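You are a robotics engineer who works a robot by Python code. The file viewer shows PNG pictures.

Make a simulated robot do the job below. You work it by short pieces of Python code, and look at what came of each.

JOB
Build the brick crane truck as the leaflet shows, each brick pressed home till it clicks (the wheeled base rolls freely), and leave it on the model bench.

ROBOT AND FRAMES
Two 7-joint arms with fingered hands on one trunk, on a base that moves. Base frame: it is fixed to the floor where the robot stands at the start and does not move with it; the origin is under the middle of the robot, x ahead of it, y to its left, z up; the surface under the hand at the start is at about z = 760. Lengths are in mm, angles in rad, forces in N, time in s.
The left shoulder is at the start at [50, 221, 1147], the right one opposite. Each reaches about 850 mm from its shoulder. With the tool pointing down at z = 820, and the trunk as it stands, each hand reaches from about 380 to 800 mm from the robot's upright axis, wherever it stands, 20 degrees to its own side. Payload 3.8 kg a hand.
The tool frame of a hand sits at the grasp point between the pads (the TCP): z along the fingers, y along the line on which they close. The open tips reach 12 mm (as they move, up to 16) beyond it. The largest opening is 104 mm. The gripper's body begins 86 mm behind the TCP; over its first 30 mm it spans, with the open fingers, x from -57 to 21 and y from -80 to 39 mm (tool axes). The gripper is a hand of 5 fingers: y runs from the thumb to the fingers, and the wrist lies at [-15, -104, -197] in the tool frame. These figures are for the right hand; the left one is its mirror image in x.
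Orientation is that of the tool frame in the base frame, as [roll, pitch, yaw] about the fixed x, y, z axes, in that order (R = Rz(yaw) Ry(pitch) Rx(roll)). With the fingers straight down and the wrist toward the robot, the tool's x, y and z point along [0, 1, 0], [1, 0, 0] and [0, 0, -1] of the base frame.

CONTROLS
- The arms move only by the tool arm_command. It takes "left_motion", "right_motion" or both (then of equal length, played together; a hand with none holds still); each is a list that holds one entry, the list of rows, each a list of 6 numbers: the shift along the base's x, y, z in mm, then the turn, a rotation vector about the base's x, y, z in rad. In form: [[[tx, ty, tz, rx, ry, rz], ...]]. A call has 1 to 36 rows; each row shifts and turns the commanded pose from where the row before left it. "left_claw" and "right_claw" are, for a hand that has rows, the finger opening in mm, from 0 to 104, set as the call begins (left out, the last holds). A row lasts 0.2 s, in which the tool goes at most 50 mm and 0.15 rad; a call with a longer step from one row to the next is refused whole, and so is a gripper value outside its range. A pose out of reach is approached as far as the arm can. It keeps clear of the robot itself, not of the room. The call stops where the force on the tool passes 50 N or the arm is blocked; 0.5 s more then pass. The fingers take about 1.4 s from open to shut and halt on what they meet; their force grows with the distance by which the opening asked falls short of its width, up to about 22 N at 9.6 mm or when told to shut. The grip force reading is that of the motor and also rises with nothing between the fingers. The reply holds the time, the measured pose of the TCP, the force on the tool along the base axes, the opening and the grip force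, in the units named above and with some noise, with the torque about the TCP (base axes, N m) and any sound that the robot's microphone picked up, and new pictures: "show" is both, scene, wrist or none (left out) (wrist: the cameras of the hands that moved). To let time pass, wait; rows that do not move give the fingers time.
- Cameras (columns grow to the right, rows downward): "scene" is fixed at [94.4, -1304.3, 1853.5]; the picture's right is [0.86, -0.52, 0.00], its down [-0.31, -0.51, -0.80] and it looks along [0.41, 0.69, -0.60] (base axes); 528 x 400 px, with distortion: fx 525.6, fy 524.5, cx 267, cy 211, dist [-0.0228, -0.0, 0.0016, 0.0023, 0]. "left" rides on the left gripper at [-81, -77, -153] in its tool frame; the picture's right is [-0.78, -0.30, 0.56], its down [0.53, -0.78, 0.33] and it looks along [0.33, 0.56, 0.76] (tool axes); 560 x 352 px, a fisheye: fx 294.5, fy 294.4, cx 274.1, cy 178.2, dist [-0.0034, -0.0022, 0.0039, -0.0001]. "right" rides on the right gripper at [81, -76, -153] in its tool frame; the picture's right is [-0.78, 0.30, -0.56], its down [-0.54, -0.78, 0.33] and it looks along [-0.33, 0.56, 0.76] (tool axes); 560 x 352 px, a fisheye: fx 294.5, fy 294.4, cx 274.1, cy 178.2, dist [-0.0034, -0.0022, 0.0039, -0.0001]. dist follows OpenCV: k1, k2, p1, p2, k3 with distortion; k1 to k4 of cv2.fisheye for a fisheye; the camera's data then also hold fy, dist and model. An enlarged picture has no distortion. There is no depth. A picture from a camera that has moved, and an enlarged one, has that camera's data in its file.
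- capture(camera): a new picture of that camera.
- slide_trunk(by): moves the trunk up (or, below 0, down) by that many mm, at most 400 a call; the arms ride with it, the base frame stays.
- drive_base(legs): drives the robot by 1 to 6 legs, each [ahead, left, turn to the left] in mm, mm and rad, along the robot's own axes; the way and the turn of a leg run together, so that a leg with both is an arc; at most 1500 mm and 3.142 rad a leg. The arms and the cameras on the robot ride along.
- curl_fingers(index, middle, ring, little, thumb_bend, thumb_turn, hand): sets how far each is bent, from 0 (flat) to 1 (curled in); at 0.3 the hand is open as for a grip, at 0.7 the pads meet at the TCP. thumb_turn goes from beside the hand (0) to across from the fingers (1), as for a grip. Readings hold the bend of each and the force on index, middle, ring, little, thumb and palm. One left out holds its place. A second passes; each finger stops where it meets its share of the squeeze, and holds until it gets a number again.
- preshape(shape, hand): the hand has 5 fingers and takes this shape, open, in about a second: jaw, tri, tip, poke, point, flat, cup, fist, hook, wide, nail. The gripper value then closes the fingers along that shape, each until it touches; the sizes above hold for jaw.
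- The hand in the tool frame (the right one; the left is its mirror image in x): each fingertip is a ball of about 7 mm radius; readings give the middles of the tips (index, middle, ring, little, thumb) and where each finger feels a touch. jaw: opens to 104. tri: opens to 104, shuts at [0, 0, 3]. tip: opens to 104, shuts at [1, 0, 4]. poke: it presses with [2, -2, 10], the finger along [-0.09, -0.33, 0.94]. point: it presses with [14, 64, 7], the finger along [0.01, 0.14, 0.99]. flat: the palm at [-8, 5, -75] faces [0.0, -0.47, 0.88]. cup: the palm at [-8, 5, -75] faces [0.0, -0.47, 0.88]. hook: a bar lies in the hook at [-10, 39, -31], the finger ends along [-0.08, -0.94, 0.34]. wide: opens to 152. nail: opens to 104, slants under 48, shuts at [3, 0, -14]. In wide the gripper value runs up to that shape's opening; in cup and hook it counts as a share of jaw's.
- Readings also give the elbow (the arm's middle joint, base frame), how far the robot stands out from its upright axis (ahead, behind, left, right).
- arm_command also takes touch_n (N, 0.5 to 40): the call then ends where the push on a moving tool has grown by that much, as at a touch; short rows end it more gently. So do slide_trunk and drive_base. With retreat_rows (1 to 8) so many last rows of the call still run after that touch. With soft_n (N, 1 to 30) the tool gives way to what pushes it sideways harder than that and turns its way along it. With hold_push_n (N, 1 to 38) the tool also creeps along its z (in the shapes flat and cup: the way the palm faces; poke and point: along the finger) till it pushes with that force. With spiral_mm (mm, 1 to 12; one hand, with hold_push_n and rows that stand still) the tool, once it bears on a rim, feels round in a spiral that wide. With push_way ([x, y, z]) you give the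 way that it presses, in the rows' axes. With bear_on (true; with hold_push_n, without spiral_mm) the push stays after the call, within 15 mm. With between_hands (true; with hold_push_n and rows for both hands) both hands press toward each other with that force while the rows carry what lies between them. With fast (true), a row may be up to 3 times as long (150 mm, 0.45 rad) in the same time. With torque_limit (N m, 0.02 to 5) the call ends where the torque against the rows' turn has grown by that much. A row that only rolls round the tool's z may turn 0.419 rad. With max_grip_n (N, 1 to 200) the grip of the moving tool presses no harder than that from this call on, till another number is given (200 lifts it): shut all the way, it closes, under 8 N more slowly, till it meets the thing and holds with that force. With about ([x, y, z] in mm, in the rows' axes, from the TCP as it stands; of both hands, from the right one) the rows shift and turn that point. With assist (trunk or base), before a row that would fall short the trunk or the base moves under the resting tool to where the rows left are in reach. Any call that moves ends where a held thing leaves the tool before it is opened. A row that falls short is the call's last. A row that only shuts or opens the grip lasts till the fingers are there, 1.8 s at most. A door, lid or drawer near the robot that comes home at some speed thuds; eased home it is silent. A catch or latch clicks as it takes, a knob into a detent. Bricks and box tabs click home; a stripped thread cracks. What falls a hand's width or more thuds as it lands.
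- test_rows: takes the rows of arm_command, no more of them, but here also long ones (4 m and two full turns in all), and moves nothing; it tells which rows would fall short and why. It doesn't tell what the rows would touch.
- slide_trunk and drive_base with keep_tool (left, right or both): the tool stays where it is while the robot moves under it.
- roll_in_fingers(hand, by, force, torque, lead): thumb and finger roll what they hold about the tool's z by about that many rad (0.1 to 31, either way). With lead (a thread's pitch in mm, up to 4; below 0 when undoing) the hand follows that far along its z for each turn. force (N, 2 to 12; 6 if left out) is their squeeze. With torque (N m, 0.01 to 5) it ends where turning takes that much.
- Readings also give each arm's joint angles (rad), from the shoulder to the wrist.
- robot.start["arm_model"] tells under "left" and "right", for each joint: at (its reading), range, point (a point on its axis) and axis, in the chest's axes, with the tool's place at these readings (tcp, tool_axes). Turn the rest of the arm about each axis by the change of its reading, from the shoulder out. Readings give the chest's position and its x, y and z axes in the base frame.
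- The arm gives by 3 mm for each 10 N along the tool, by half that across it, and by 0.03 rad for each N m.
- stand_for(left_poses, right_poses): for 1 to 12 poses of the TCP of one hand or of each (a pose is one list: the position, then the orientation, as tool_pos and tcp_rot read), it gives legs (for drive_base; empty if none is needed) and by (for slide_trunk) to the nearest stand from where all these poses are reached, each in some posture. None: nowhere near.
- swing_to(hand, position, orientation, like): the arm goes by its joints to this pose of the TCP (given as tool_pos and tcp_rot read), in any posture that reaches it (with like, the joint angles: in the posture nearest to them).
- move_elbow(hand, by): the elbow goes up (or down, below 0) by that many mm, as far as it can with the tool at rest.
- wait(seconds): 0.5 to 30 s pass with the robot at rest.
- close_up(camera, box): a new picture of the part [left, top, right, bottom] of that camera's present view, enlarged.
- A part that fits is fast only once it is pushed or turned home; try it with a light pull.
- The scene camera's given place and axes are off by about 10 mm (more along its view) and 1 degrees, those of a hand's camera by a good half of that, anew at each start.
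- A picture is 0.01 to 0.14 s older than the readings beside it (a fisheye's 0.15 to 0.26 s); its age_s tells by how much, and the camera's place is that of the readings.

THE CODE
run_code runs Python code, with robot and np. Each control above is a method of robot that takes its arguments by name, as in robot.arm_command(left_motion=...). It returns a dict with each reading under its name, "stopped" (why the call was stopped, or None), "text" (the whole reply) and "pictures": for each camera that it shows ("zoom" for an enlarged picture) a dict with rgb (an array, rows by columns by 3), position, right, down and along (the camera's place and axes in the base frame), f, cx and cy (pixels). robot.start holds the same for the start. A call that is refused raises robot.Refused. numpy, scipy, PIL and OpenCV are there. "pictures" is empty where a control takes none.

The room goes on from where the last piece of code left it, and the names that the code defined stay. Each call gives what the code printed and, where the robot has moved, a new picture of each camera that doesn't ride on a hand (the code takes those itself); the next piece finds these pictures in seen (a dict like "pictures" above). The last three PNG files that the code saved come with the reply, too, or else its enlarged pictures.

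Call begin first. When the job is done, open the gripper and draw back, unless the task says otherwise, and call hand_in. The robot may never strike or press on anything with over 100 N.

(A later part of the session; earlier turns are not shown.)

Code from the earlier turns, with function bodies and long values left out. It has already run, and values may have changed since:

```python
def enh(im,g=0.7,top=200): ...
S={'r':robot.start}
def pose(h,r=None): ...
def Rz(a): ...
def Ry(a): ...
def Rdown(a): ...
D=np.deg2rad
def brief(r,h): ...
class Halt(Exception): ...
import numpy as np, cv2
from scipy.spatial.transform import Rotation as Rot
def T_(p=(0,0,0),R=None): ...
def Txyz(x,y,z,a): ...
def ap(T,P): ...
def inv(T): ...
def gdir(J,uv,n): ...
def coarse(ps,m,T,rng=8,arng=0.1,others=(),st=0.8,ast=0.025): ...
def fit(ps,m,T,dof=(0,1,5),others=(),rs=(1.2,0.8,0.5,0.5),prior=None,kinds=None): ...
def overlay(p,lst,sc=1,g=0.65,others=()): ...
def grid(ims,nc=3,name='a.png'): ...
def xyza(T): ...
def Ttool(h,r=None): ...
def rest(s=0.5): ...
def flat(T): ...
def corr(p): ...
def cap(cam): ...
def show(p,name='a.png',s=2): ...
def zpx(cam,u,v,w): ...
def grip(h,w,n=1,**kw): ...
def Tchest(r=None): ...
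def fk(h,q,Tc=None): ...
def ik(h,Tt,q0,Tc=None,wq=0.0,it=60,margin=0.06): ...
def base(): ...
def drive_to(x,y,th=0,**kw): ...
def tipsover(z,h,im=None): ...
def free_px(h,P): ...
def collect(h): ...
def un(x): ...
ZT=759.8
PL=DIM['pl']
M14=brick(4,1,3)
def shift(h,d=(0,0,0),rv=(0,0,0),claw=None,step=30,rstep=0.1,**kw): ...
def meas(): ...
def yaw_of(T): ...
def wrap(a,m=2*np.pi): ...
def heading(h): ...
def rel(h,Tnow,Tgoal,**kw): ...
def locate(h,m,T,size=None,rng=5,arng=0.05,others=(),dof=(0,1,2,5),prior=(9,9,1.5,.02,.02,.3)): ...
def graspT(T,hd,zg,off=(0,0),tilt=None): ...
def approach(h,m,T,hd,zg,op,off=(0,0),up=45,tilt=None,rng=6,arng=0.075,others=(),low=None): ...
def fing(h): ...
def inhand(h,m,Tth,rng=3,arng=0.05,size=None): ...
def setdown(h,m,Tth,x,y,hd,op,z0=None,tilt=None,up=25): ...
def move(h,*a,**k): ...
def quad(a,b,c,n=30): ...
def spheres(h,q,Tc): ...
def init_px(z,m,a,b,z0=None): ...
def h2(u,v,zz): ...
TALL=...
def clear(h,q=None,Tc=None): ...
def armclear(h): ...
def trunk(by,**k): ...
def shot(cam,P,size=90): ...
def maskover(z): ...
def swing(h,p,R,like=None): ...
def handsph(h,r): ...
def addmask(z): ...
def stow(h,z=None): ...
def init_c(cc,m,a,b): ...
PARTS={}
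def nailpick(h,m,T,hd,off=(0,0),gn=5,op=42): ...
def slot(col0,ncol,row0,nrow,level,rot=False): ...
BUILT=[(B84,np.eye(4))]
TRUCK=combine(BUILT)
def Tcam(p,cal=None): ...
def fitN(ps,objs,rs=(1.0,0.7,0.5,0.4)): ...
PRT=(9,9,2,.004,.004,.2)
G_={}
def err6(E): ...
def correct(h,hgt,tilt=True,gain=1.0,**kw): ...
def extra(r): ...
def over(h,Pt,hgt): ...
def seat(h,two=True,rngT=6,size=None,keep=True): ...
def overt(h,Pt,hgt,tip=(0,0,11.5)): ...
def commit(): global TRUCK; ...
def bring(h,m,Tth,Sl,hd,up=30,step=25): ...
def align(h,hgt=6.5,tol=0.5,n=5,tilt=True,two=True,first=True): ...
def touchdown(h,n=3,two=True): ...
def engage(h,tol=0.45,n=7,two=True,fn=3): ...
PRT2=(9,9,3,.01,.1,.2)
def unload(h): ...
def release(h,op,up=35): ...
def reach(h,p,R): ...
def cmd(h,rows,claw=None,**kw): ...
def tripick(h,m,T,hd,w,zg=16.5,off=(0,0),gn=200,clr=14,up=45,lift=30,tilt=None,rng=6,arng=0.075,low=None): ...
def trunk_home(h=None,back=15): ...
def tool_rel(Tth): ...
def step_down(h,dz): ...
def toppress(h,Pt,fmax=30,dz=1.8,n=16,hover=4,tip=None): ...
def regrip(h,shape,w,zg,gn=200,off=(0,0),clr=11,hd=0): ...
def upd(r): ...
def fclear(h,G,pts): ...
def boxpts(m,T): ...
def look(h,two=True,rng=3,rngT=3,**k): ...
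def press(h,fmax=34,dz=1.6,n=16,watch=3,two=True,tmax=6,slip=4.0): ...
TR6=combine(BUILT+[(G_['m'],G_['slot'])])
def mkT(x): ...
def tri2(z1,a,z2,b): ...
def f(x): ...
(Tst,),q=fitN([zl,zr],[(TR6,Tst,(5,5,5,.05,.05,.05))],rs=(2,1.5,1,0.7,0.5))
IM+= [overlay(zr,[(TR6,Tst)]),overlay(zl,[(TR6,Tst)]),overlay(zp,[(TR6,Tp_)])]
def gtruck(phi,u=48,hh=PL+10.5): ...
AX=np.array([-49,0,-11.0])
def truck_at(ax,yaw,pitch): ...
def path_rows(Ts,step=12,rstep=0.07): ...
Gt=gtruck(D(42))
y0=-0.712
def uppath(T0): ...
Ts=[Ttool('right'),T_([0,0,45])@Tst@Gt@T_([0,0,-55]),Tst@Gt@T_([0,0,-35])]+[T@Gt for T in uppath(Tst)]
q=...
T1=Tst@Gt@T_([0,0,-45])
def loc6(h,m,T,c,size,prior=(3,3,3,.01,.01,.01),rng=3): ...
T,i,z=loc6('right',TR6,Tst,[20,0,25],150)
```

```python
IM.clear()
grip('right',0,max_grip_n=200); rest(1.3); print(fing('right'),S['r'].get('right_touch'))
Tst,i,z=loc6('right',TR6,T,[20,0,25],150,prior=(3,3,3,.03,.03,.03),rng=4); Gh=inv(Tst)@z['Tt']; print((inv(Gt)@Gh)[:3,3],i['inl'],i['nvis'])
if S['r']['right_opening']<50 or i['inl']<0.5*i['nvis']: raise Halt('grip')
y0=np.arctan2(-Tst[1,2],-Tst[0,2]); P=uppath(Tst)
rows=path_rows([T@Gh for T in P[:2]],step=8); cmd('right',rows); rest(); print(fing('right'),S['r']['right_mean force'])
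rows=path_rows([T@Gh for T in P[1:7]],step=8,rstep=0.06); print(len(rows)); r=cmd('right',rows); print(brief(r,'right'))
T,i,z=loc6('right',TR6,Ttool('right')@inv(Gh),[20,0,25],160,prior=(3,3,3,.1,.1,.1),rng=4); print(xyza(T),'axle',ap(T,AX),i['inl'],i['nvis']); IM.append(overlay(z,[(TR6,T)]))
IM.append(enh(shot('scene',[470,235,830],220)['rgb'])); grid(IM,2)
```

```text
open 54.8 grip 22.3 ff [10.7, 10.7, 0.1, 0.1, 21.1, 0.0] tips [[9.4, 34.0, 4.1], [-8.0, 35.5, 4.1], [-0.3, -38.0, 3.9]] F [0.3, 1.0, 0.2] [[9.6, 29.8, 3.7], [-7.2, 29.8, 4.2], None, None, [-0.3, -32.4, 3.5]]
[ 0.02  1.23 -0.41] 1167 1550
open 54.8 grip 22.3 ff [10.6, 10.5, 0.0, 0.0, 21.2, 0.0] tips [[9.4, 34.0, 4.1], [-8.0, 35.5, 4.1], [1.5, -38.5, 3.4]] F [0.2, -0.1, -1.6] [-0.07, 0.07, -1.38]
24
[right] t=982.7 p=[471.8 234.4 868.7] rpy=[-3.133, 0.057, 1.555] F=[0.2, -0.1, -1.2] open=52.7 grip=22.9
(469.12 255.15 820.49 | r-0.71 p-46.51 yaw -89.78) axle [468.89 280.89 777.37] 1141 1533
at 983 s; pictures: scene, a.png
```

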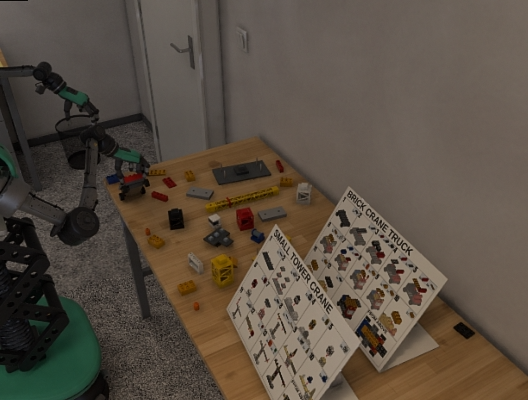

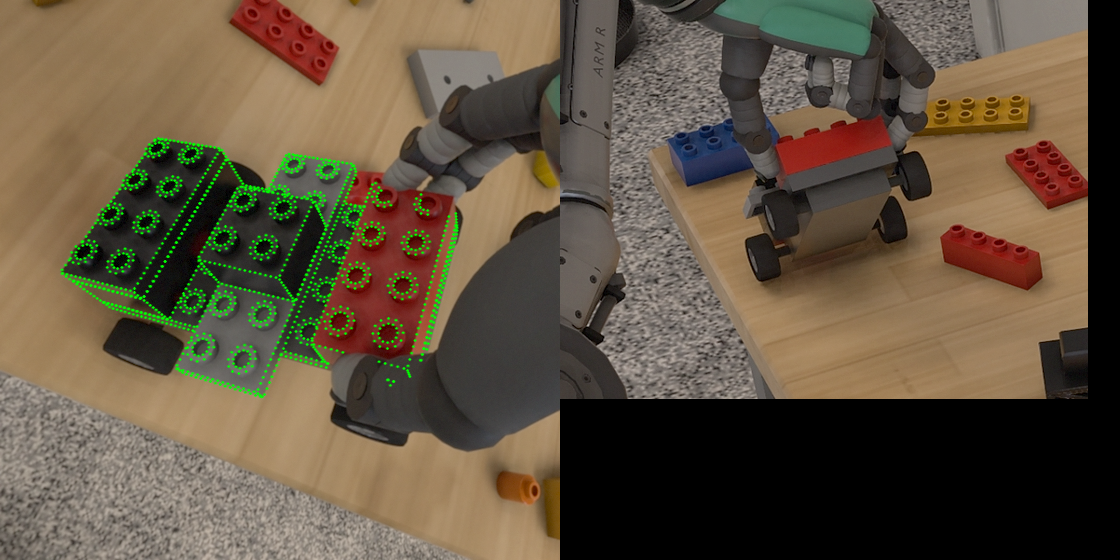

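```python
IM.clear()
Gh=inv(T)@z['Tt']
Ps=[T]+[truck_at([468,288,ZT+14.5+3],D(-90),D(p)) for p in (38,25,12,1)]
r=cmd('right',path_rows([T@Gh for T in Ps],step=6,rstep=0.05),touch_n=6); print(brief(r,'right'),clear('right'))
T,i,z=loc6('right',TR6,Ttool('right')@inv(Gh),[20,0,25],160,prior=(3,3,3,.1,.1,.1),rng=4); print(xyza(T),'axle',ap(T,AX),i['inl'],i['nvis'])
if T[2,2]<np.cos(D(6)): raise Halt('not level')
r=cmd('right',[[0,0,-0.8,0,0,0]]*14,touch_n=4); print(brief(r,'right')[:130]); rest(); print(S['r']['right_mean force'])
T,i,z=loc6('right',TR6,Ttool('right')@inv(Gh),[20,0,25],160,prior=(3,3,3,.1,.1,.1),rng=4); print(xyza(T),'axle',ap(T,AX),i['inl'],i['nvis']); IM.append(overlay(z,[(TR6,T)]))
if T[2,2]<np.cos(D(2.5)) or T[2,3]>788: raise Halt('not down')
grip('right',80); shift('right',[0,0,15],step=8); shift('right',[0,-15,45],step=15)
move('right',[430,60,920],Rdown(D(35)),quiet=True); move('left',[440,450,920],Rdown(D(-35)),quiet=True)
G_['TT']=Txyz(T[0,3],T[1,3],785.2,yaw_of(T)); e=seat('left')
grid(IM,3)
```

```text
[right] t=987.1 p=[469.3 190.5 808.4] rpy=[-3.138, -0.736, 1.561] F=[-0.4, 0.2, -1.4] open=52.7 grip=22.1 {'leaf': (447, 'fore'), 'wall': (553, 'hand'), 'tall': (31, 'hand'), 'bench': (72, 'wrist')}
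(467.14 242.15 786.33 | r0.20 p-1.12 yaw -89.53) axle [466.78 290.93 774.38] 1230 1547
[right] t=989.9 p=[469.4 189.8 804.9] rpy=[-3.136, -0.734, 1.561] F=[-0.5, -0.1, 1.5] open=52.4 grip=22.2 STOP:stopped in row 8 (r
[0.0, -0.33, 1.7]
(467.97 243.01 785.45 | r0.01 p0.06 yaw -89.75) axle [467.76 292.02 774.5 ] 1255 1553
seat u,v,h [-0.04 -0.04 -0.17] deg [ 0.06 -0.34 -0.06] | truck (466.96 242.00 784.52 | r-0.07 p0.28 yaw -89.89) l0:860/1100 l1:281/345 r0:806/993 r1:269/336
at 999 s; pictures: scene, a.png
```

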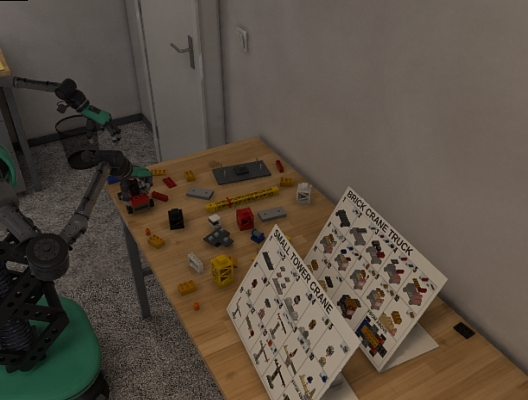

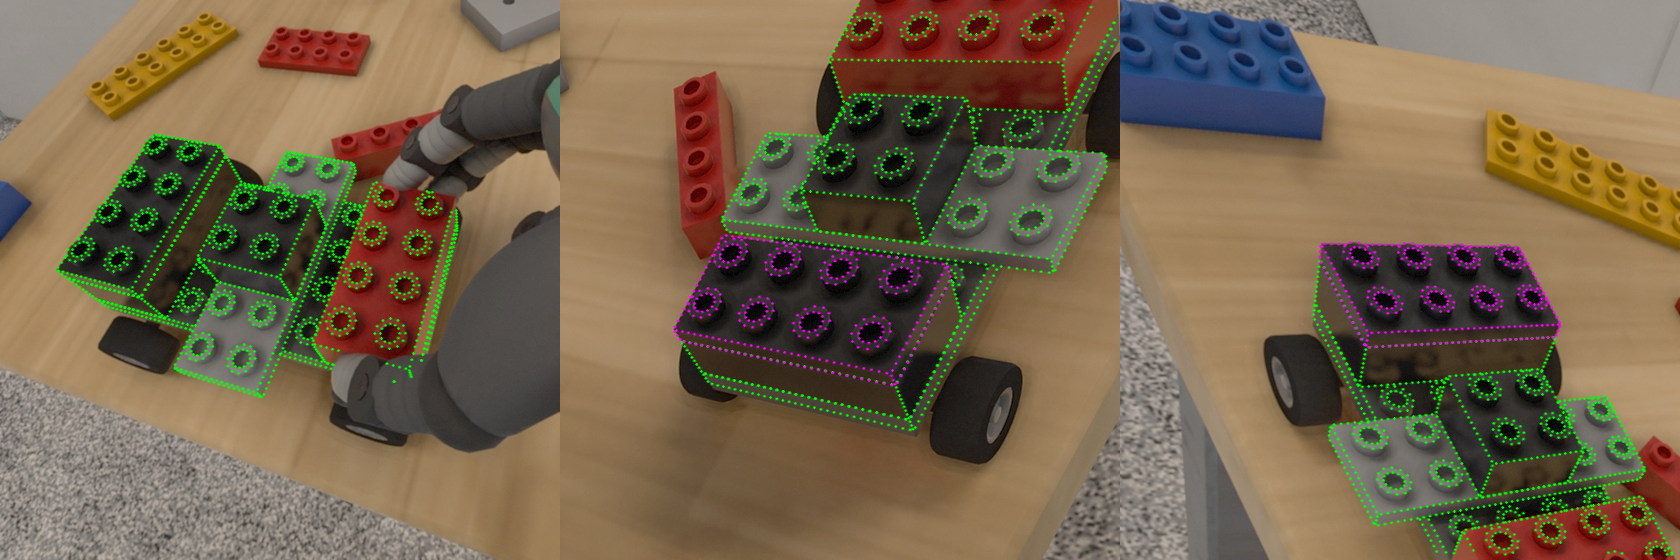

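```python
IM.clear(); commit(); TALL[-1]=(467,242,75,824)
def truckpts(TT=None):
    TT=G_['TT'] if TT is None else TT; P=[]
    for m,T in BUILT: P.append(boxpts(m,T))
    a=np.linspace(0,2*np.pi,24)
    for u in (-49,49):
        for v in (-46,-40,-34,34,40,46): P.append(np.stack([u+14.5*np.cos(a),0*a+v,-11+14.5*np.sin(a)],1))
    return ap(TT,np.vstack(P))
T,i,z=locate('left',M14,Txyz(551,222,ZT,D(-60)),rng=9,arng=0.15); print(xyza(T),i); IM.append(overlay(z,[(M14,T)])); PARTS['red14']=T
upd(robot.preshape(shape='tip',hand='right')); grip('right',75); rest(); print(fing('right'))
tp=truckpts()
for hd in (-60,120):
    G=graspT(T,D(hd),14); print('right',hd,round(fclear('right',G,tp),1),reach('right',G[:3,3]+[0,0,0],G[:3,:3]))
grid(IM)
```

```text
(550.06 219.68 758.27 | r0.00 p0.00 yaw -59.27) {'n': 213, 'nvis': 240, 'inl': 205, 'med': 0.2, 'sd': [0.452, 0.128, 0.457, 0.001]}
open 74.5 grip 0.0 ff [0.1, 0.0, 0.0, 0.0, 0.0, 0.1] tips [[0.1, 43.6, 3.7], [-8.6, -4.4, -47.1], [0.3, -46.3, 3.3]] F [0.5, -0.3, 0.5]
right -60 -1.6 every row is in reach
right 120 1.3 right hand would fall short: row 13 (row 13: the arm is stretched; short by 6.0 mm and 0.035 rad; the last pose is in reach with the trunk moved by -100.0 mm; with assist the robot looks for a place from which the rows are in reach)
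at 1003 s; pictures: scene, a.png
```

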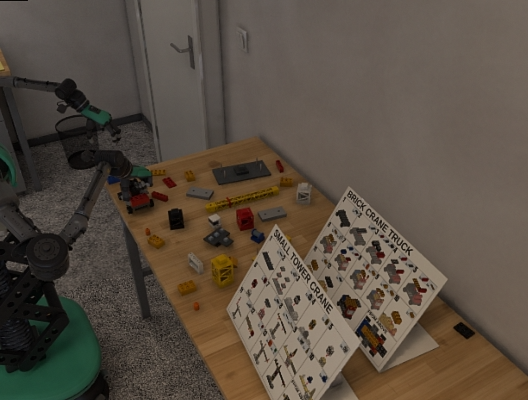

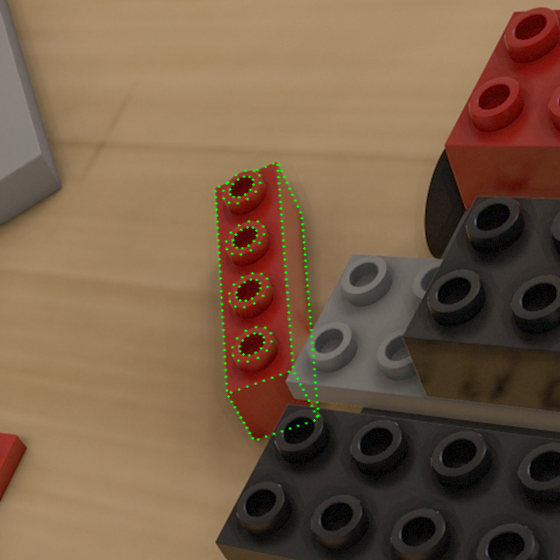

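```python
IM.clear()
def loctruck(h,rng=6,size=170,c=(0,0,25),others=(),keep=True):
    rest(); z=shot(h,ap(G_['TT'],c),size); T,s=coarse([z],TRUCK,G_['TT'],rng=rng,arng=0.025,others=others)
    T,i=fit([z],TRUCK,T,dof=(0,1,2,5),rs=(1.5,1,0.7,0.5),prior=PRT,others=others); print('truck',xyza(T),i['inl'],i['nvis'])
    if keep: IM.append(overlay(z,[(TRUCK,T)]))
    if i['inl']<0.45*i['nvis']: grid(IM); raise Halt('truck fit')
    G_['TT']=Txyz(T[0,3],T[1,3],785.2,yaw_of(T)); return T,z
def hold(h,u,hh,phi,w=64,gn=15,push=0):
    """grip the truck across its width, the hand leaning by phi (to the front is +)"""
    if S['r'][h+'_shape']!='tri': upd(robot.preshape(shape='tri',hand=h))
    Gt=gtruck(phi,u,hh); T1=G_['TT']@Gt@T_([0,0,-50]); move(h,T1[:3,3],T1[:3,:3],claw=w+16,quiet=True)
    for back in (16,0,0):
        T,z=loctruck(h,keep=False,rng=4,c=(u*0.3,0,hh)); goal=T@Gt@T_([0,1.6,-back]); d=(inv(z['Tt'])@goal)[:3,3]
        if back==0 and np.abs(d).max()<1.2: break
        r=rel(h,z['Tt'],goal,touch_n=3,step=10)
        if r['stopped']: print(brief(r,h)); raise Halt('touched')
    grip(h,0,max_grip_n=gn); rest(1.2); print(fing(h))
    if push: r=cmd(h,[[0,0,-0.5,0,0,0]]*12,touch_n=push); rest(); print(S['r'][h+'_mean force'])
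    G_['hold']=(h,Gt); return loctruck(h,rng=4,c=(u*0.3,0,hh))
def letgo(h,w=64,back=45):
    unload(h); grip(h,w+16); R=pose(h)[1]; shift(h,-R[:,2]*back,step=12); G_['hold']=None
T,z=hold('left',-48,PL+13,D(-35))
print(clear('left'),S['r']['left_joint angles'])
shift('left',G_['TT'][:3,0]*70,step=7); print(brief(S['r'],'left')); G_['TT']=G_['TT']@T_([70,0,0])
letgo('left'); shift('left',[0,150,40]); loctruck('left')
tp=truckpts(); G=graspT(PARTS['red14'],D(-60),14); print(fclear('right',G,tp))
grid(IM)
```

```text
truck (467.55 241.76 785.16 | r0.00 p0.00 yaw -89.83) 1381 1687
truck (467.33 240.79 784.37 | r0.00 p0.00 yaw -89.88) 1348 1681
truck (468.20 241.22 785.07 | r0.00 p0.00 yaw -89.76) 1368 1712
open 57.2 grip 14.4 ff [7.8, 6.3, 0.0, 0.0, 14.5, 0.0] tips [[-9.2, 35.2, 4.3], [8.9, 36.1, 4.5], [0.0, -36.5, 2.8]] F [-0.1, 0.4, -0.4]
truck (468.75 241.13 785.14 | r0.00 p0.00 yaw -90.23) 1325 1632
{'leaf': (704, 'hand'), 'wall': (553, 'hand'), 'tall': (-5, 'hand'), 'bench': (84, 'wrist')} [1.077, 0.916, -1.415, 1.957, 0.569, -0.639, 1.553]
[left] t=1015.8 p=[469.4 220.4 807.2] rpy=[-3.14, 0.612, 1.577] F=[0.1, -0.5, -0.5] open=57.1 grip=14.3
truck (469.42 168.32 785.96 | r0.00 p0.00 yaw -90.43) 1200 1473
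10.279005952355547
at 1021 s; pictures: scene, a.png
```

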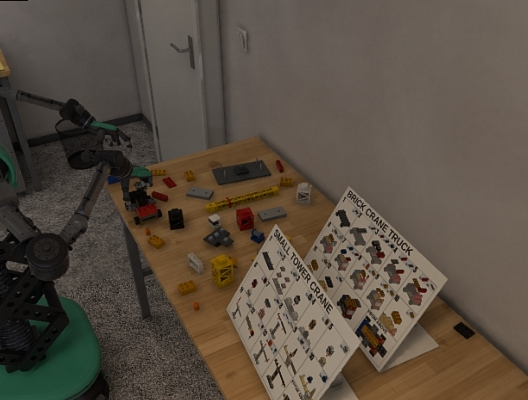

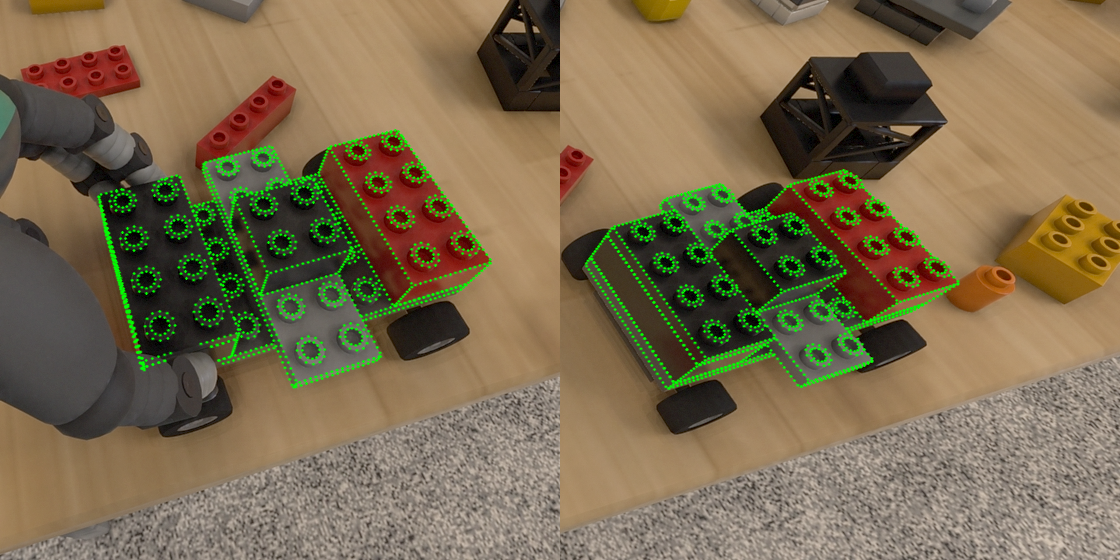

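```python
IM.clear(); TALL[-1]=(469,168,0,760)
shift('left',[0,40,60]); move('left',[400,600,960],Rdown(D(-20)),quiet=True)
drive_to(-20,330)
move('right',[550,220,900],Rdown(D(-60))); print(clear('right'),S['r']['right_joint angles'])
Tth=tripick('right',M14,PARTS['red14'],D(-60),64,zg=14,gn=14,clr=11,lift=25)
shift('right',[10,0,55],step=15)
move('right',[560,230,865],Rdown(0),step=20,quiet=True)
grid(IM)
```

```text
drive [-20.5, 335.0, -0.002] None [512.0, 378.0, 580.0, 546.0]
[right] t=1030.0 p=[548.4 219.9 897.8] rpy=[3.14, 0.003, 0.519] F=[-0.2, -0.5, 0.4] open=74.5 grip=0.2
{'leaf': (487, 'elbow'), 'wall': (466, 'hand'), 'tall': (113, 'hand'), 'bench': (209, 'elbow')} [1.333, 0.353, -1.222, 1.489, 0.578, -2.018, 1.899]
seen (550.05 219.95 759.46 | r0.00 p0.00 yaw -59.24) 213 243
seen (550.42 219.10 758.21 | r0.00 p0.00 yaw -59.20) 202 240
to go [ -1.14  -0.09 -23.01]
off by [-0.73  0.78 -0.43]
open 58.0 grip 14.1 ff [13.0, 0.1, 0.0, 0.1, 13.1, 0.1] tips [[-0.1, 37.2, 3.7], [-8.7, -3.7, -58.2], [0.1, -35.3, 2.7]] F [0.2, 0.7, -0.1]
open 58.0 grip 13.7 ff [13.0, 0.1, 0.0, 0.1, 13.0, 0.0] tips [[-0.1, 37.2, 3.7], [-8.9, -2.5, -57.8], [0.1, -35.3, 2.7]] F [0.0, 1.0, -0.3] [[-0.6, 32.9, 4.2], None, None, None, [0.0, -30.1, 2.9]]
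held (552.61 216.26 784.99 | r-0.05 p-0.22 yaw -59.19) | in tool [-0.46  2.5  14.69] 182 216 [0.205, 0.136, 0.279, 0.003, 0.004, 0.002]
at 1043 s; pictures: scene, a.png
```

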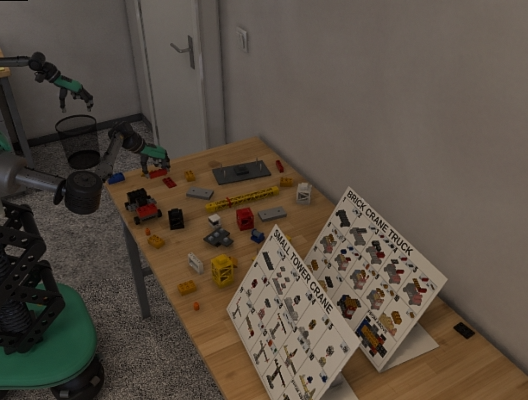

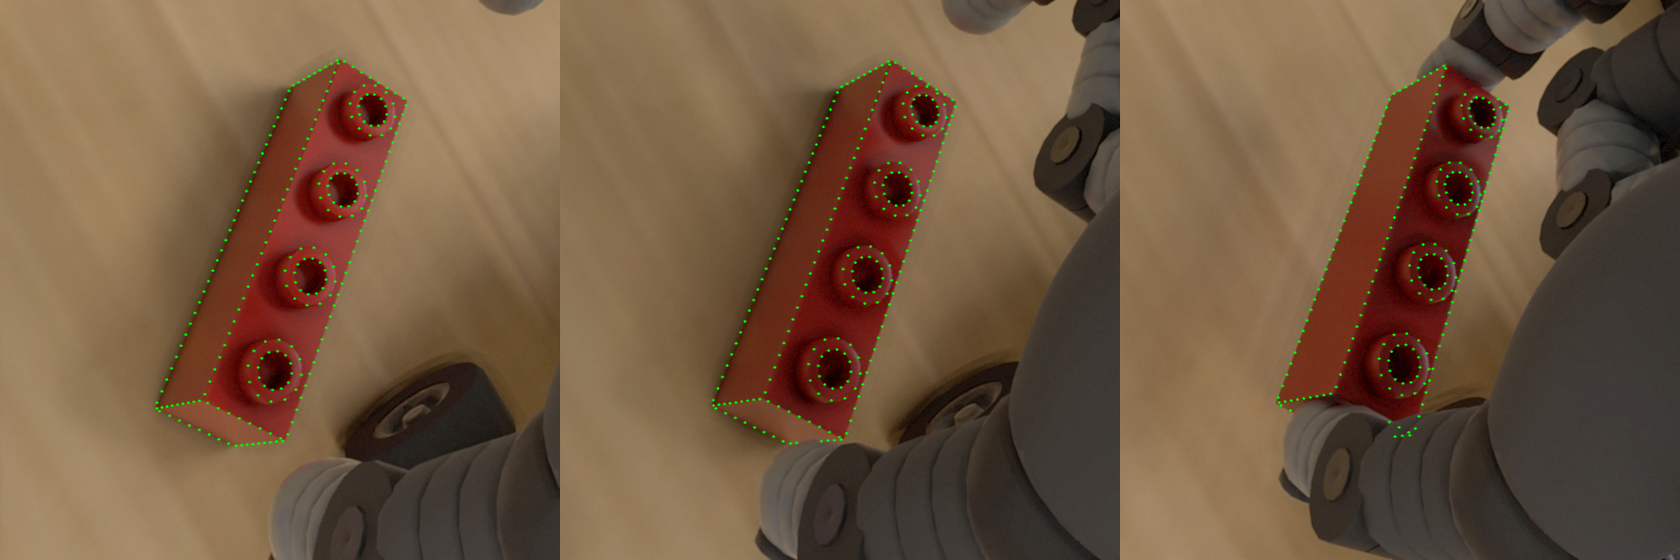

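```python
IM.clear()
shift('right',[0,0,45]); move('right',[470,20,910],Rdown(0),step=25,quiet=True)
drive_to(-30,260)
move('left',[469,330,900],Rdown(0)@Ry(D(35))*1 if False else (G_['TT']@gtruck(D(-35)))[:3,:3],quiet=True)
T,z=hold('left',-48,PL+13,D(-35))
shift('left',-G_['TT'][:3,0]*75,step=7); G_['TT']=G_['TT']@T_([-75,0,0]); loctruck('left')
rest(); Tth=inhand('right',M14,Tth,rng=2)
Sl=slot(6,1,0,4,3,True)
for lean in (0,10,20):
    Gt=G_['TT']@Sl@T_([0,0,14]); R=(G_['TT']@gtruck(D(lean)))[:3,:3]; print(lean,reach('right',Gt[:3,3],R))
grid(IM)
```

```text
drive [-28.0, 257.7, 0.002] None [546.0, 383.0, 576.0, 578.0]
truck (469.68 170.13 784.10 | r0.00 p0.00 yaw -90.21) 1342 1667
truck (470.25 169.72 785.96 | r0.00 p0.00 yaw -90.38) 1313 1689
truck (468.88 167.76 785.37 | r0.00 p0.00 yaw -90.24) 1361 1702
open 57.6 grip 14.3 ff [7.2, 6.7, 0.0, 0.0, 14.5, 0.0] tips [[-9.0, 35.7, 4.4], [7.6, 35.7, 4.1], [0.1, -37.0, 2.7]] F [-0.9, 0.4, -0.5]
truck (469.35 167.83 785.16 | r0.00 p0.00 yaw -90.58) 1325 1629
truck (471.16 245.63 786.11 | r0.00 p0.00 yaw -90.72) 1299 1628
held (463.70 -51.30 894.80 | r-0.33 p-0.15 yaw -0.11) | in tool [-0.48  2.54 14.79] 171 203 [0.179, 0.121, 0.249, 0.003, 0.004, 0.002]
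0 every row is in reach
10 every row is in reach
20 every row is in reach
at 1066 s; pictures: scene, a.png
```

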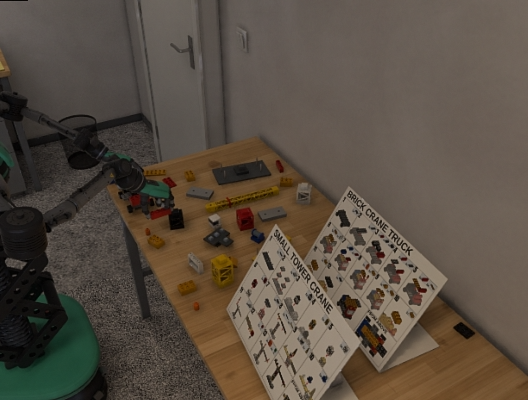

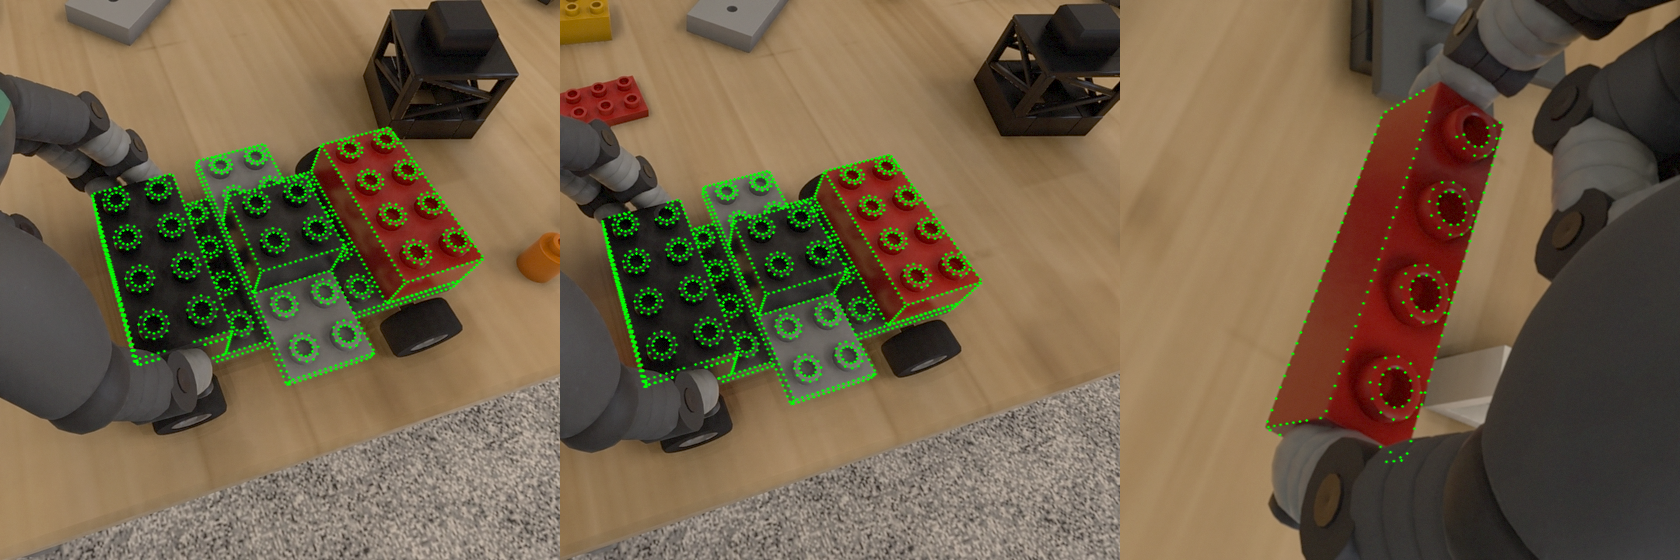

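```python
import inspect
names=['move','shift','cmd','grip','rest','bring','look','correct','align','touchdown','engage','press','step_down','unload','release','seat','commit','regrip','hold','letgo','gtruck','tripick','nailpick','graspT','setdown','slot']
IM.clear()
rest(); print(fing('right')); print(fing('left'))
Sl=slot(6,1,0,4,3,True)
def bring2(h,m,Tth,Sl,hd,up=25,side=(0,-70,15),flip=True):
    Gt=G_['TT']@T_([0,0,up])@Sl@inv(Tth)
    if flip and abs(wrap(np.arctan2(Gt[1,1],Gt[0,1])-hd))>np.pi/2: Sl=Sl@Txyz(0,0,0,np.pi); Gt=G_['TT']@T_([0,0,up])@Sl@inv(Tth)
    G_.update(m=m,Tth=Tth,slot=Sl)
    R=Rdown(np.arctan2(Gt[1,1],Gt[0,1])) if Gt[2,2]<-0.995 else Gt[:3,:3]
    move(h,Gt[:3,3]+np.array(side),R,step=25,quiet=True); rest()
    r=shift(h,Gt[:3,3]-pose(h)[0],step=10,touch_n=4); print(brief(r,h))
    if r['stopped']: raise Halt('touched')
    print(clear(h),S['r'][h+'_joint angles'])
bring2('right',M14,Tth,Sl,0)
e=look('right',rngT=4)
grid(IM,2)
```

```text
open 58.1 grip 13.9 ff [12.9, 0.0, 0.0, 0.1, 12.9, 0.0] tips [[-0.1, 37.2, 3.7], [-8.9, -2.5, -57.8], [0.1, -35.3, 2.7]] F [0.5, 0.3, 0.8]
open 57.2 grip 14.6 ff [7.1, 7.1, 0.1, 0.0, 14.4, 0.0] tips [[-8.7, 34.9, 3.7], [9.1, 36.0, 3.8], [0.0, -38.6, 3.2]] F [0.5, -1.1, 2.2]
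[right] t=1073.3 p=[466.6 204.1 850.1] rpy=[-3.139, 0.0, 1.56] F=[-0.1, 0.4, -0.7] open=57.8 grip=14.5
{'leaf': (403, 'elbow'), 'wall': (555, 'hand'), 'tall': (89, 'hand'), 'bench': (163, 'wrist')} [1.183, 0.649, -1.314, 1.995, 0.543, -1.478, 1.283]
err u,v,h [ 1.64 -2.52 24.58] deg [-0.05 -0.68  0.03] | truck (469.96 246.57 784.34 | r-0.07 p0.30 yaw -90.31) r0:795/947 r1:153/192 l0:861/1004 l1:143/192
at 1074 s; pictures: scene, a.png
```

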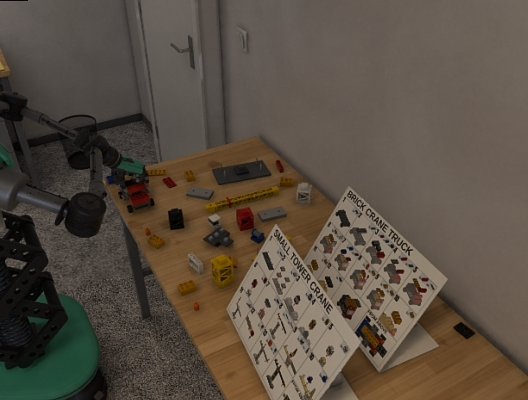

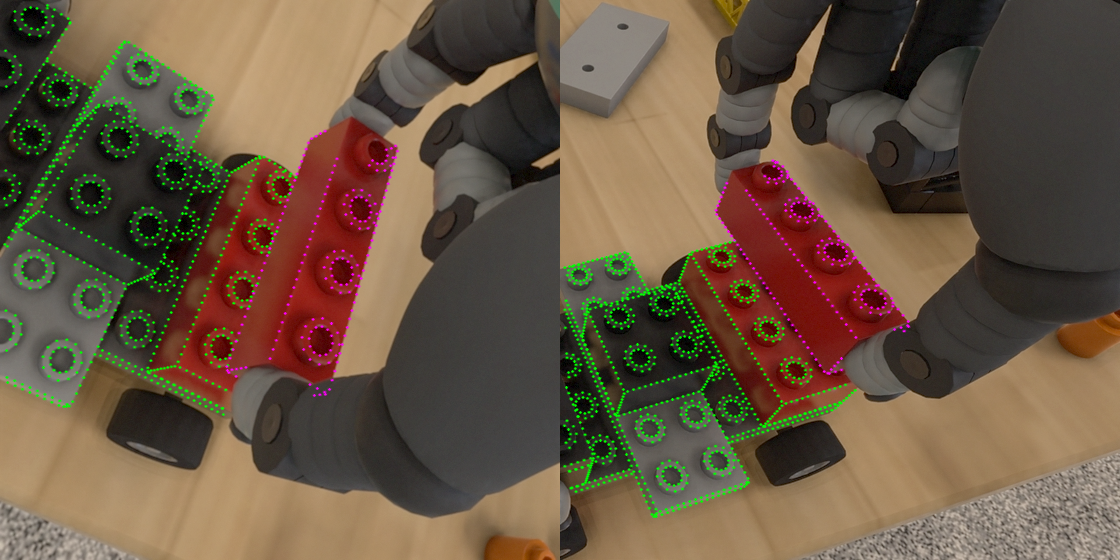

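```python
IM.clear()
e=align('right'); IM.clear()
e=touchdown('right'); print(engage('right'))
IM.clear()
for p in G_['ps']: IM.append(overlay(p,[(TRUCK,G_['TTraw']),(G_['m'],G_['TH'])]))
grid(IM,2)
```

```text
err u,v,h [ 1.58 -2.5  24.6 ] deg [-0.08 -0.62  0.02] | truck (469.97 246.52 784.29 | r-0.07 p0.29 yaw -90.31) r0:801/948 r1:150/192 l0:866/1008 l1:149/191
err u,v,h [ 0.45 -0.04 12.27] deg [ 0.29  0.08 -0.23] | truck (470.89 246.12 785.01 | r-0.12 p0.23 yaw -90.36) r0:720/858 r1:158/193 l0:782/943 l1:179/217
err u,v,h [-0.35 -0.32  6.01] deg [0.04 0.16 0.12] | truck (470.02 245.82 786.05 | r-0.12 p0.30 yaw -90.34) r0:730/878 r1:146/193 l0:757/907 l1:191/220
[right] t=1079.3 p=[470.5 206.2 829.8] rpy=[-3.14, -0.01, 1.567] F=[-0.2, 0.2, 1.0] open=58.1 grip=14.2 STOP:stopped in row 9 None
err u,v,h [-0.17  0.28  3.65] deg [-0.16 -0.78 -0.9 ] | truck (471.25 246.29 785.93 | r-0.10 p0.24 yaw -90.37) r0:739/885 r1:154/188 l0:779/906 l1:191/216
[-0.65, -0.14, 1.28]
err u,v,h [-0.29  0.16  3.87] deg [ 0.26 -1.31  0.76] | truck (470.56 246.19 784.19 | r-0.11 p0.29 yaw -90.19) r0:741/905 r1:169/199 l0:786/912 l1:189/220
  F [0.03, -0.3, 1.06] None
True
at 1084 s; pictures: scene, a.png
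```

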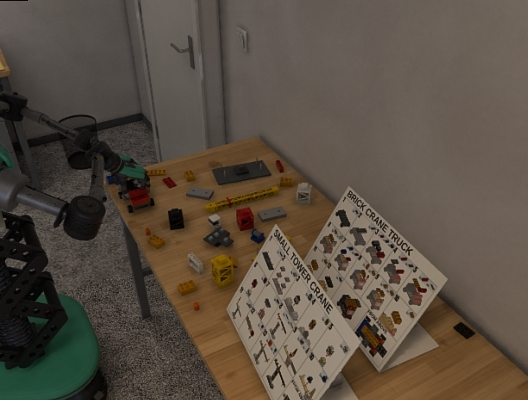

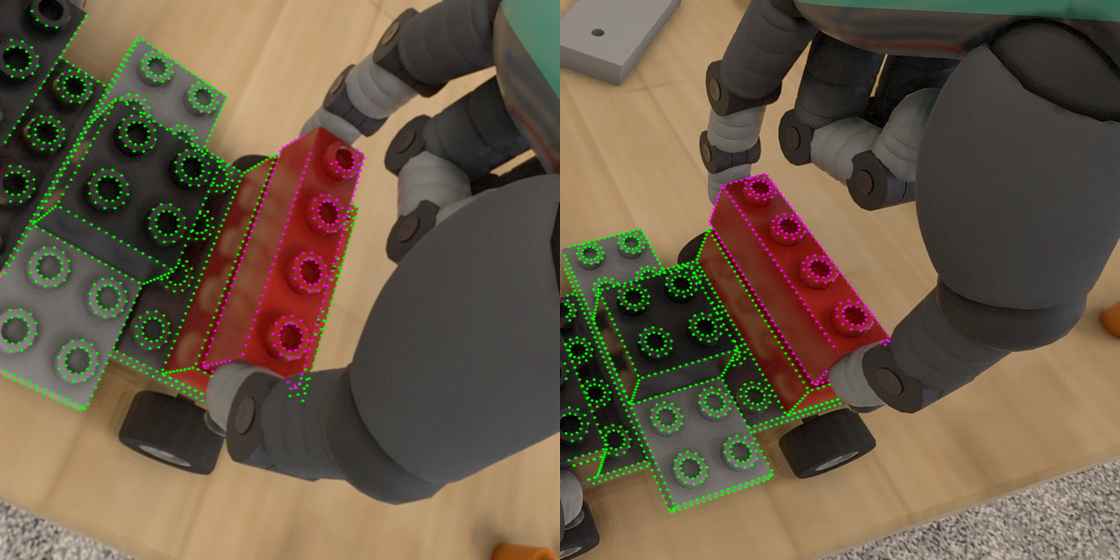

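```python
IM.clear()
grip('right',0,max_grip_n=200); rest(0.8); print(fing('right'))
ok=press('right',fmax=22,dz=1.2,watch=3); print(ok)
e=look('right',rng=0,rngT=2); grid(IM,2)
```

```text
open 53.4 grip 21.7 ff [22.0, 0.1, 0.0, 0.0, 22.2, 0.1] tips [[0.4, 37.5, 4.5], [-8.9, -2.5, -57.8], [-0.8, -34.5, 3.0]] F [0.5, -0.1, 0.4]
[469.4, 205.9, 828.5] [-1.22, -0.58, 2.56] [20.7, 0.0, 0.1, 0.0, 21.4, 0.0] [[0.4, 37.5, 4.5], [1.2, -35.4, 3.7]] None None
[469.5, 207.7, 828.1] [-1.87, -1.73, 3.51] [21.1, 0.0, 0.0, 0.0, 22.3, 0.1] [[0.4, 37.5, 4.5], [-0.3, -34.7, 2.5]] None None
[469.5, 207.5, 827.6] [-1.83, -1.21, 6.35] [20.9, 0.0, 0.0, 0.1, 22.6, 0.1] [[0.4, 37.5, 4.5], [-0.3, -34.7, 2.5]] None None
err u,v,h [ 0.12 -0.02  3.22] deg [ 0.   -6.49 -0.01] | truck (470.77 246.29 784.48 | r-0.19 p0.32 yaw -90.08) r0:735/908 r1:167/198 l0:793/945 l1:185/215
   in tool [-1.18  1.92 13.24]
False
err u,v,h [ 0.14 -0.    3.18] deg [ 0.03 -6.44 -0.02] | truck (470.79 246.31 784.50 | r-0.15 p0.29 yaw -90.11) r0:746/911 r1:177/199 l0:823/945 l1:187/215
at 1090 s; pictures: scene, a.png
```

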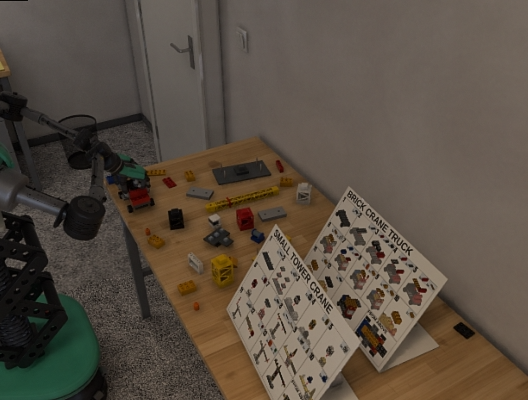

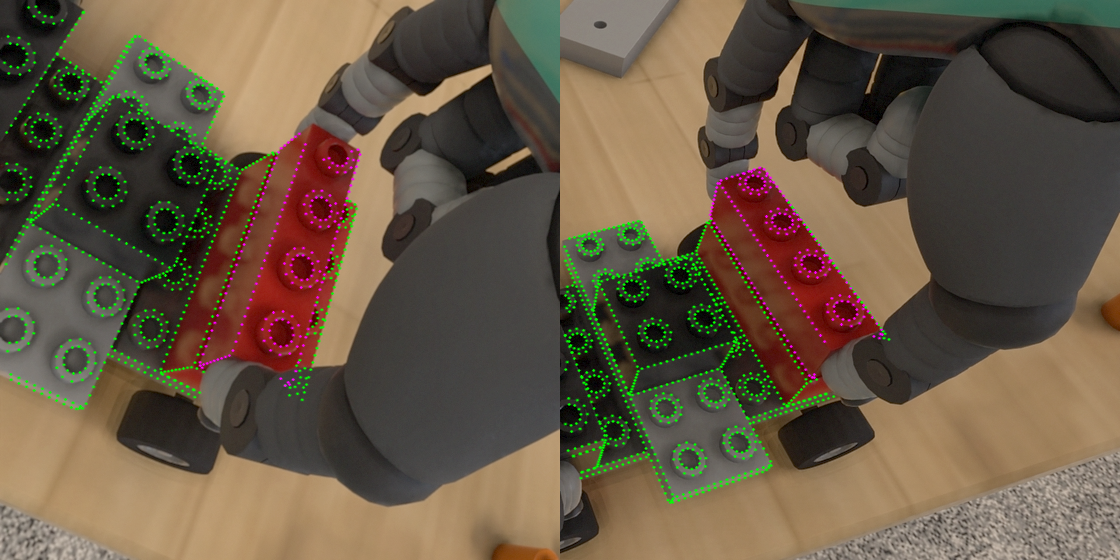

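```python
IM.clear()
def right_up(h,hp=9.5,gain=1.0):
    e=G_['e']; R=G_['TTraw'][:3,:3]
    d=R@np.array([-np.tan(D(e[4]))*hp,np.tan(D(e[3]))*hp,0])*gain; print('shift',d)
    shift(h,d); rest()
    return look(h,rng=0,rngT=2,keep=False,prT=PRT2)
e=right_up('right',gain=1.2); print(S['r']['right_mean force'],S['r']['right_tool_pos'])
```

```text
shift [ 0.   -1.29 -0.01]
err u,v,h [0.26 0.2  2.75] deg [ 0.03 -4.88 -0.02] | truck (470.97 245.49 784.67 | r-0.13 p0.22 yaw -90.02) r0:760/918 r1:177/200 l0:802/946 l1:179/212
[-1.69, -0.56, 5.08] [471.6, 205.8, 826.8]
at 1091 s; pictures: scene, 1824_zoom.png, 1825_zoom.png
```

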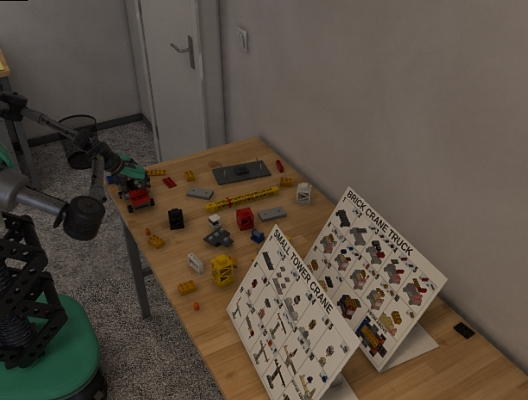

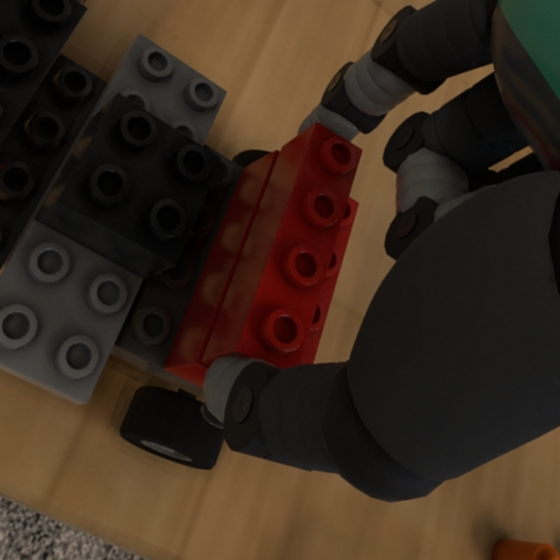

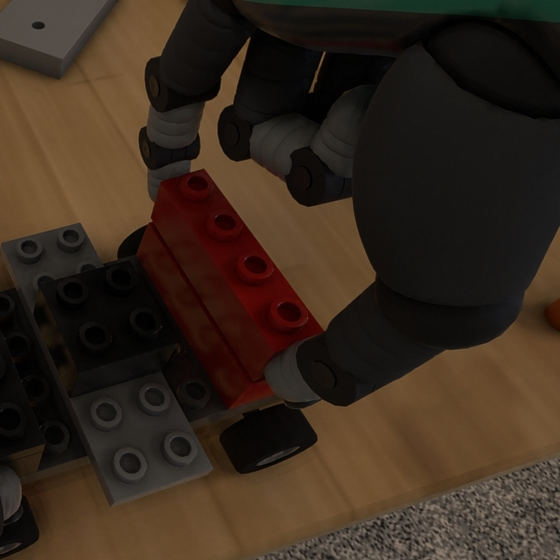

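```python
def press2(h,fmax=24,dz=1.0,n=12,hp=9.5,tmax=9,slip=4.0,gain=0.7,two=True):
    t0=G_['Tth'][2,3]
    for k in range(n):
        e=G_['e']; R=G_['TTraw'][:3,:3]
        d=R@np.array([-np.tan(D(e[4]))*hp,np.tan(D(e[3]))*hp,0])*gain; d[2]=-dz
        r=cmd(h,[list(d/2)+[0,0,0]]*2+[[0]*6]*2)
        F=r.get(h+'_mean force',r[h+'_wrist_force']); print(r[h+'_tool_pos'],F,r[h+'_finger forces'],r.get('heard'),r['stopped'])
        if 'click' in str(r.get('heard')): return True
        if r['stopped']: raise Halt(r['stopped'])
        e=look(h,two=two,rng=0,rngT=2,keep=False,prT=PRT2); print('   in tool',G_['Tth'][:3,3])
        if F[2]>fmax or abs(e[3])>tmax or abs(e[4])>tmax or G_['TTraw'][2,2]<np.cos(D(2.5)) or t0-G_['Tth'][2,3]>slip: return False
    return False
IM.clear()
print(press2('right'))
e=look('right',rng=0,rngT=2); grid(IM,2)
```

```text
[470.0, 205.9, 828.1] [-2.49, 0.37, 6.96] [20.6, 0.0, 0.0, 0.0, 22.7, 0.1] None None
err u,v,h [0.23 0.16 2.7 ] deg [ 0.11 -3.39  0.02] | truck (470.67 244.87 785.26 | r-0.14 p0.29 yaw -90.05) r0:733/897 r1:168/199 l0:768/904 l1:187/216
   in tool [-0.37  2.11 13.48]
[469.9, 205.9, 828.0] [-0.89, 0.38, 8.22] [21.2, 0.0, 0.1, 0.1, 21.9, 0.0] None None
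err u,v,h [0.24 0.16 2.63] deg [ 0.18 -3.42  0.03] | truck (470.66 244.77 785.13 | r-0.14 p0.28 yaw -90.05) r0:744/897 r1:174/202 l0:758/902 l1:186/216
   in tool [-0.43  2.21 13.53]
[469.0, 204.8, 828.3] [-0.77, 1.57, 7.46] [20.8, 0.0, 0.1, 0.0, 21.8, 0.1] None None
err u,v,h [0.26 0.15 2.47] deg [ 0.21 -1.97  0.07] | truck (470.79 244.96 784.64 | r-0.16 p0.30 yaw -90.04) r0:729/898 r1:175/210 l0:769/895 l1:187/219
   in tool [-0.01  2.19 13.58]
[469.1, 205.0, 828.1] [-2.0, 1.42, 9.2] [20.2, 0.0, 0.0, 0.0, 22.3, 0.0] None None
err u,v,h [0.31 0.22 2.33] deg [ 0.28 -1.35  0.09] | truck (470.88 245.16 784.64 | r-0.18 p0.31 yaw -90.03) r0:735/900 r1:170/210 l0:763/895 l1:187/218
   in tool [ 0.03  2.07 13.52]
[469.4, 205.3, 825.4] [0.41, 1.31, 9.74] [21.5, 0.0, 0.0, 0.1, 21.9, 0.0] None None
err u,v,h [0.32 0.2  1.66] deg [ 0.43 -0.37  0.14] | truck (471.42 245.31 785.91 | r-0.13 p0.29 yaw -89.98) r0:741/890 r1:156/200 l0:764/901 l1:194/219
   in tool [ 0.12  2.41 13.31]
[469.7, 204.8, 824.9] [-1.68, 1.52, 8.48] [21.1, 0.0, 0.0, 0.0, 22.9, 0.0] None None
err u,v,h [ 0.19 -0.1   0.94] deg [ 0.03 -0.48  0.05] | truck (471.13 244.28 785.01 | r-0.09 p0.28 yaw -89.98) r0:731/896 r1:143/209 l0:794/937 l1:181/218
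   in tool [ 0.28  1.88 12.79]
  NOTE ['heard: click']
[470.0, 204.6, 825.1] [-0.81, 0.96, 10.1] [21.7, 0.1, 0.0, 0.0, 22.7, 0.0] click None
True
err u,v,h [ 0.4   0.26 -0.32] deg [ 0.32 -0.62  0.12] | truck (470.21 245.69 784.99 | r-0.17 p0.29 yaw -89.98) r0:713/909 r1:140/193 l0:781/935 l1:149/197
at 1101 s; pictures: scene, a.png
```

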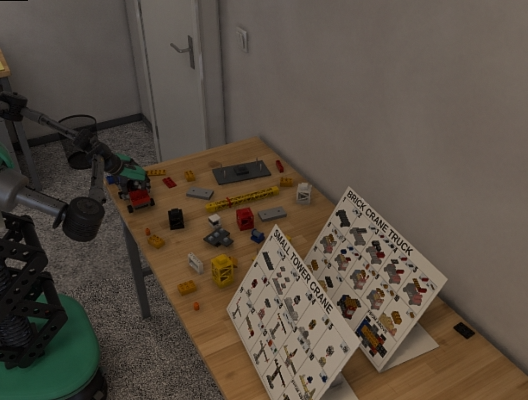

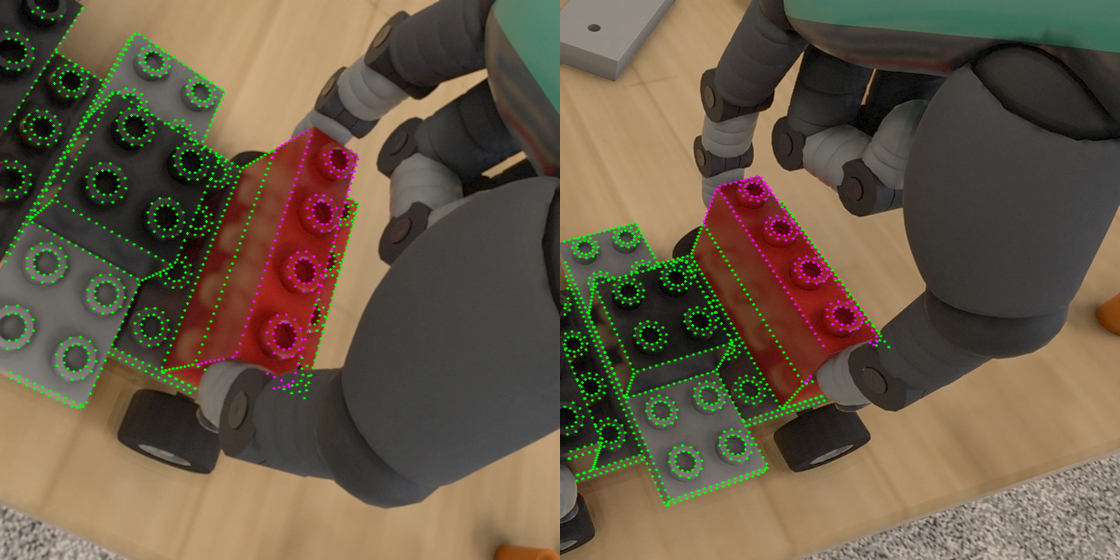

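```python
IM.clear()
release('right',75); e=seat('right')
if abs(e[2])<0.6: commit()
print(len(BUILT))
for m,s in BUILT: print(np.round(s[:3,3],1),round(np.rad2deg(yaw_of(s))),np.round(np.ptp(m['P'],axis=0),1))
grid(IM,2)
```

```text
seat u,v,h [ 0.31  0.11 -0.12] deg [ 0.12 -0.74  0.1 ] | truck (471.03 246.85 786.13 | r-0.08 p0.26 yaw -90.28) r0:855/1053 r1:196/243 l0:838/1019 l1:178/243
7
[0. 0. 0.] 0 [127.1  63.3  10.6]
[0.  0.  6.4] -90 [95.2 31.4 10.6]
[-47.9   0.    6.4] -90 [63.3 31.4 23.3]
[47.9  0.   6.4] -90 [63.3 31.4 23.3]
[ 0.   0.  12.7] 0 [31.4 31.4 23.3]
[-47.9   0.   25.4] -90 [63.3 31.4 10.6]
[39.9  0.  25.4] 90 [63.3 15.5 23.3]
at 1109 s; pictures: scene, a.png
```

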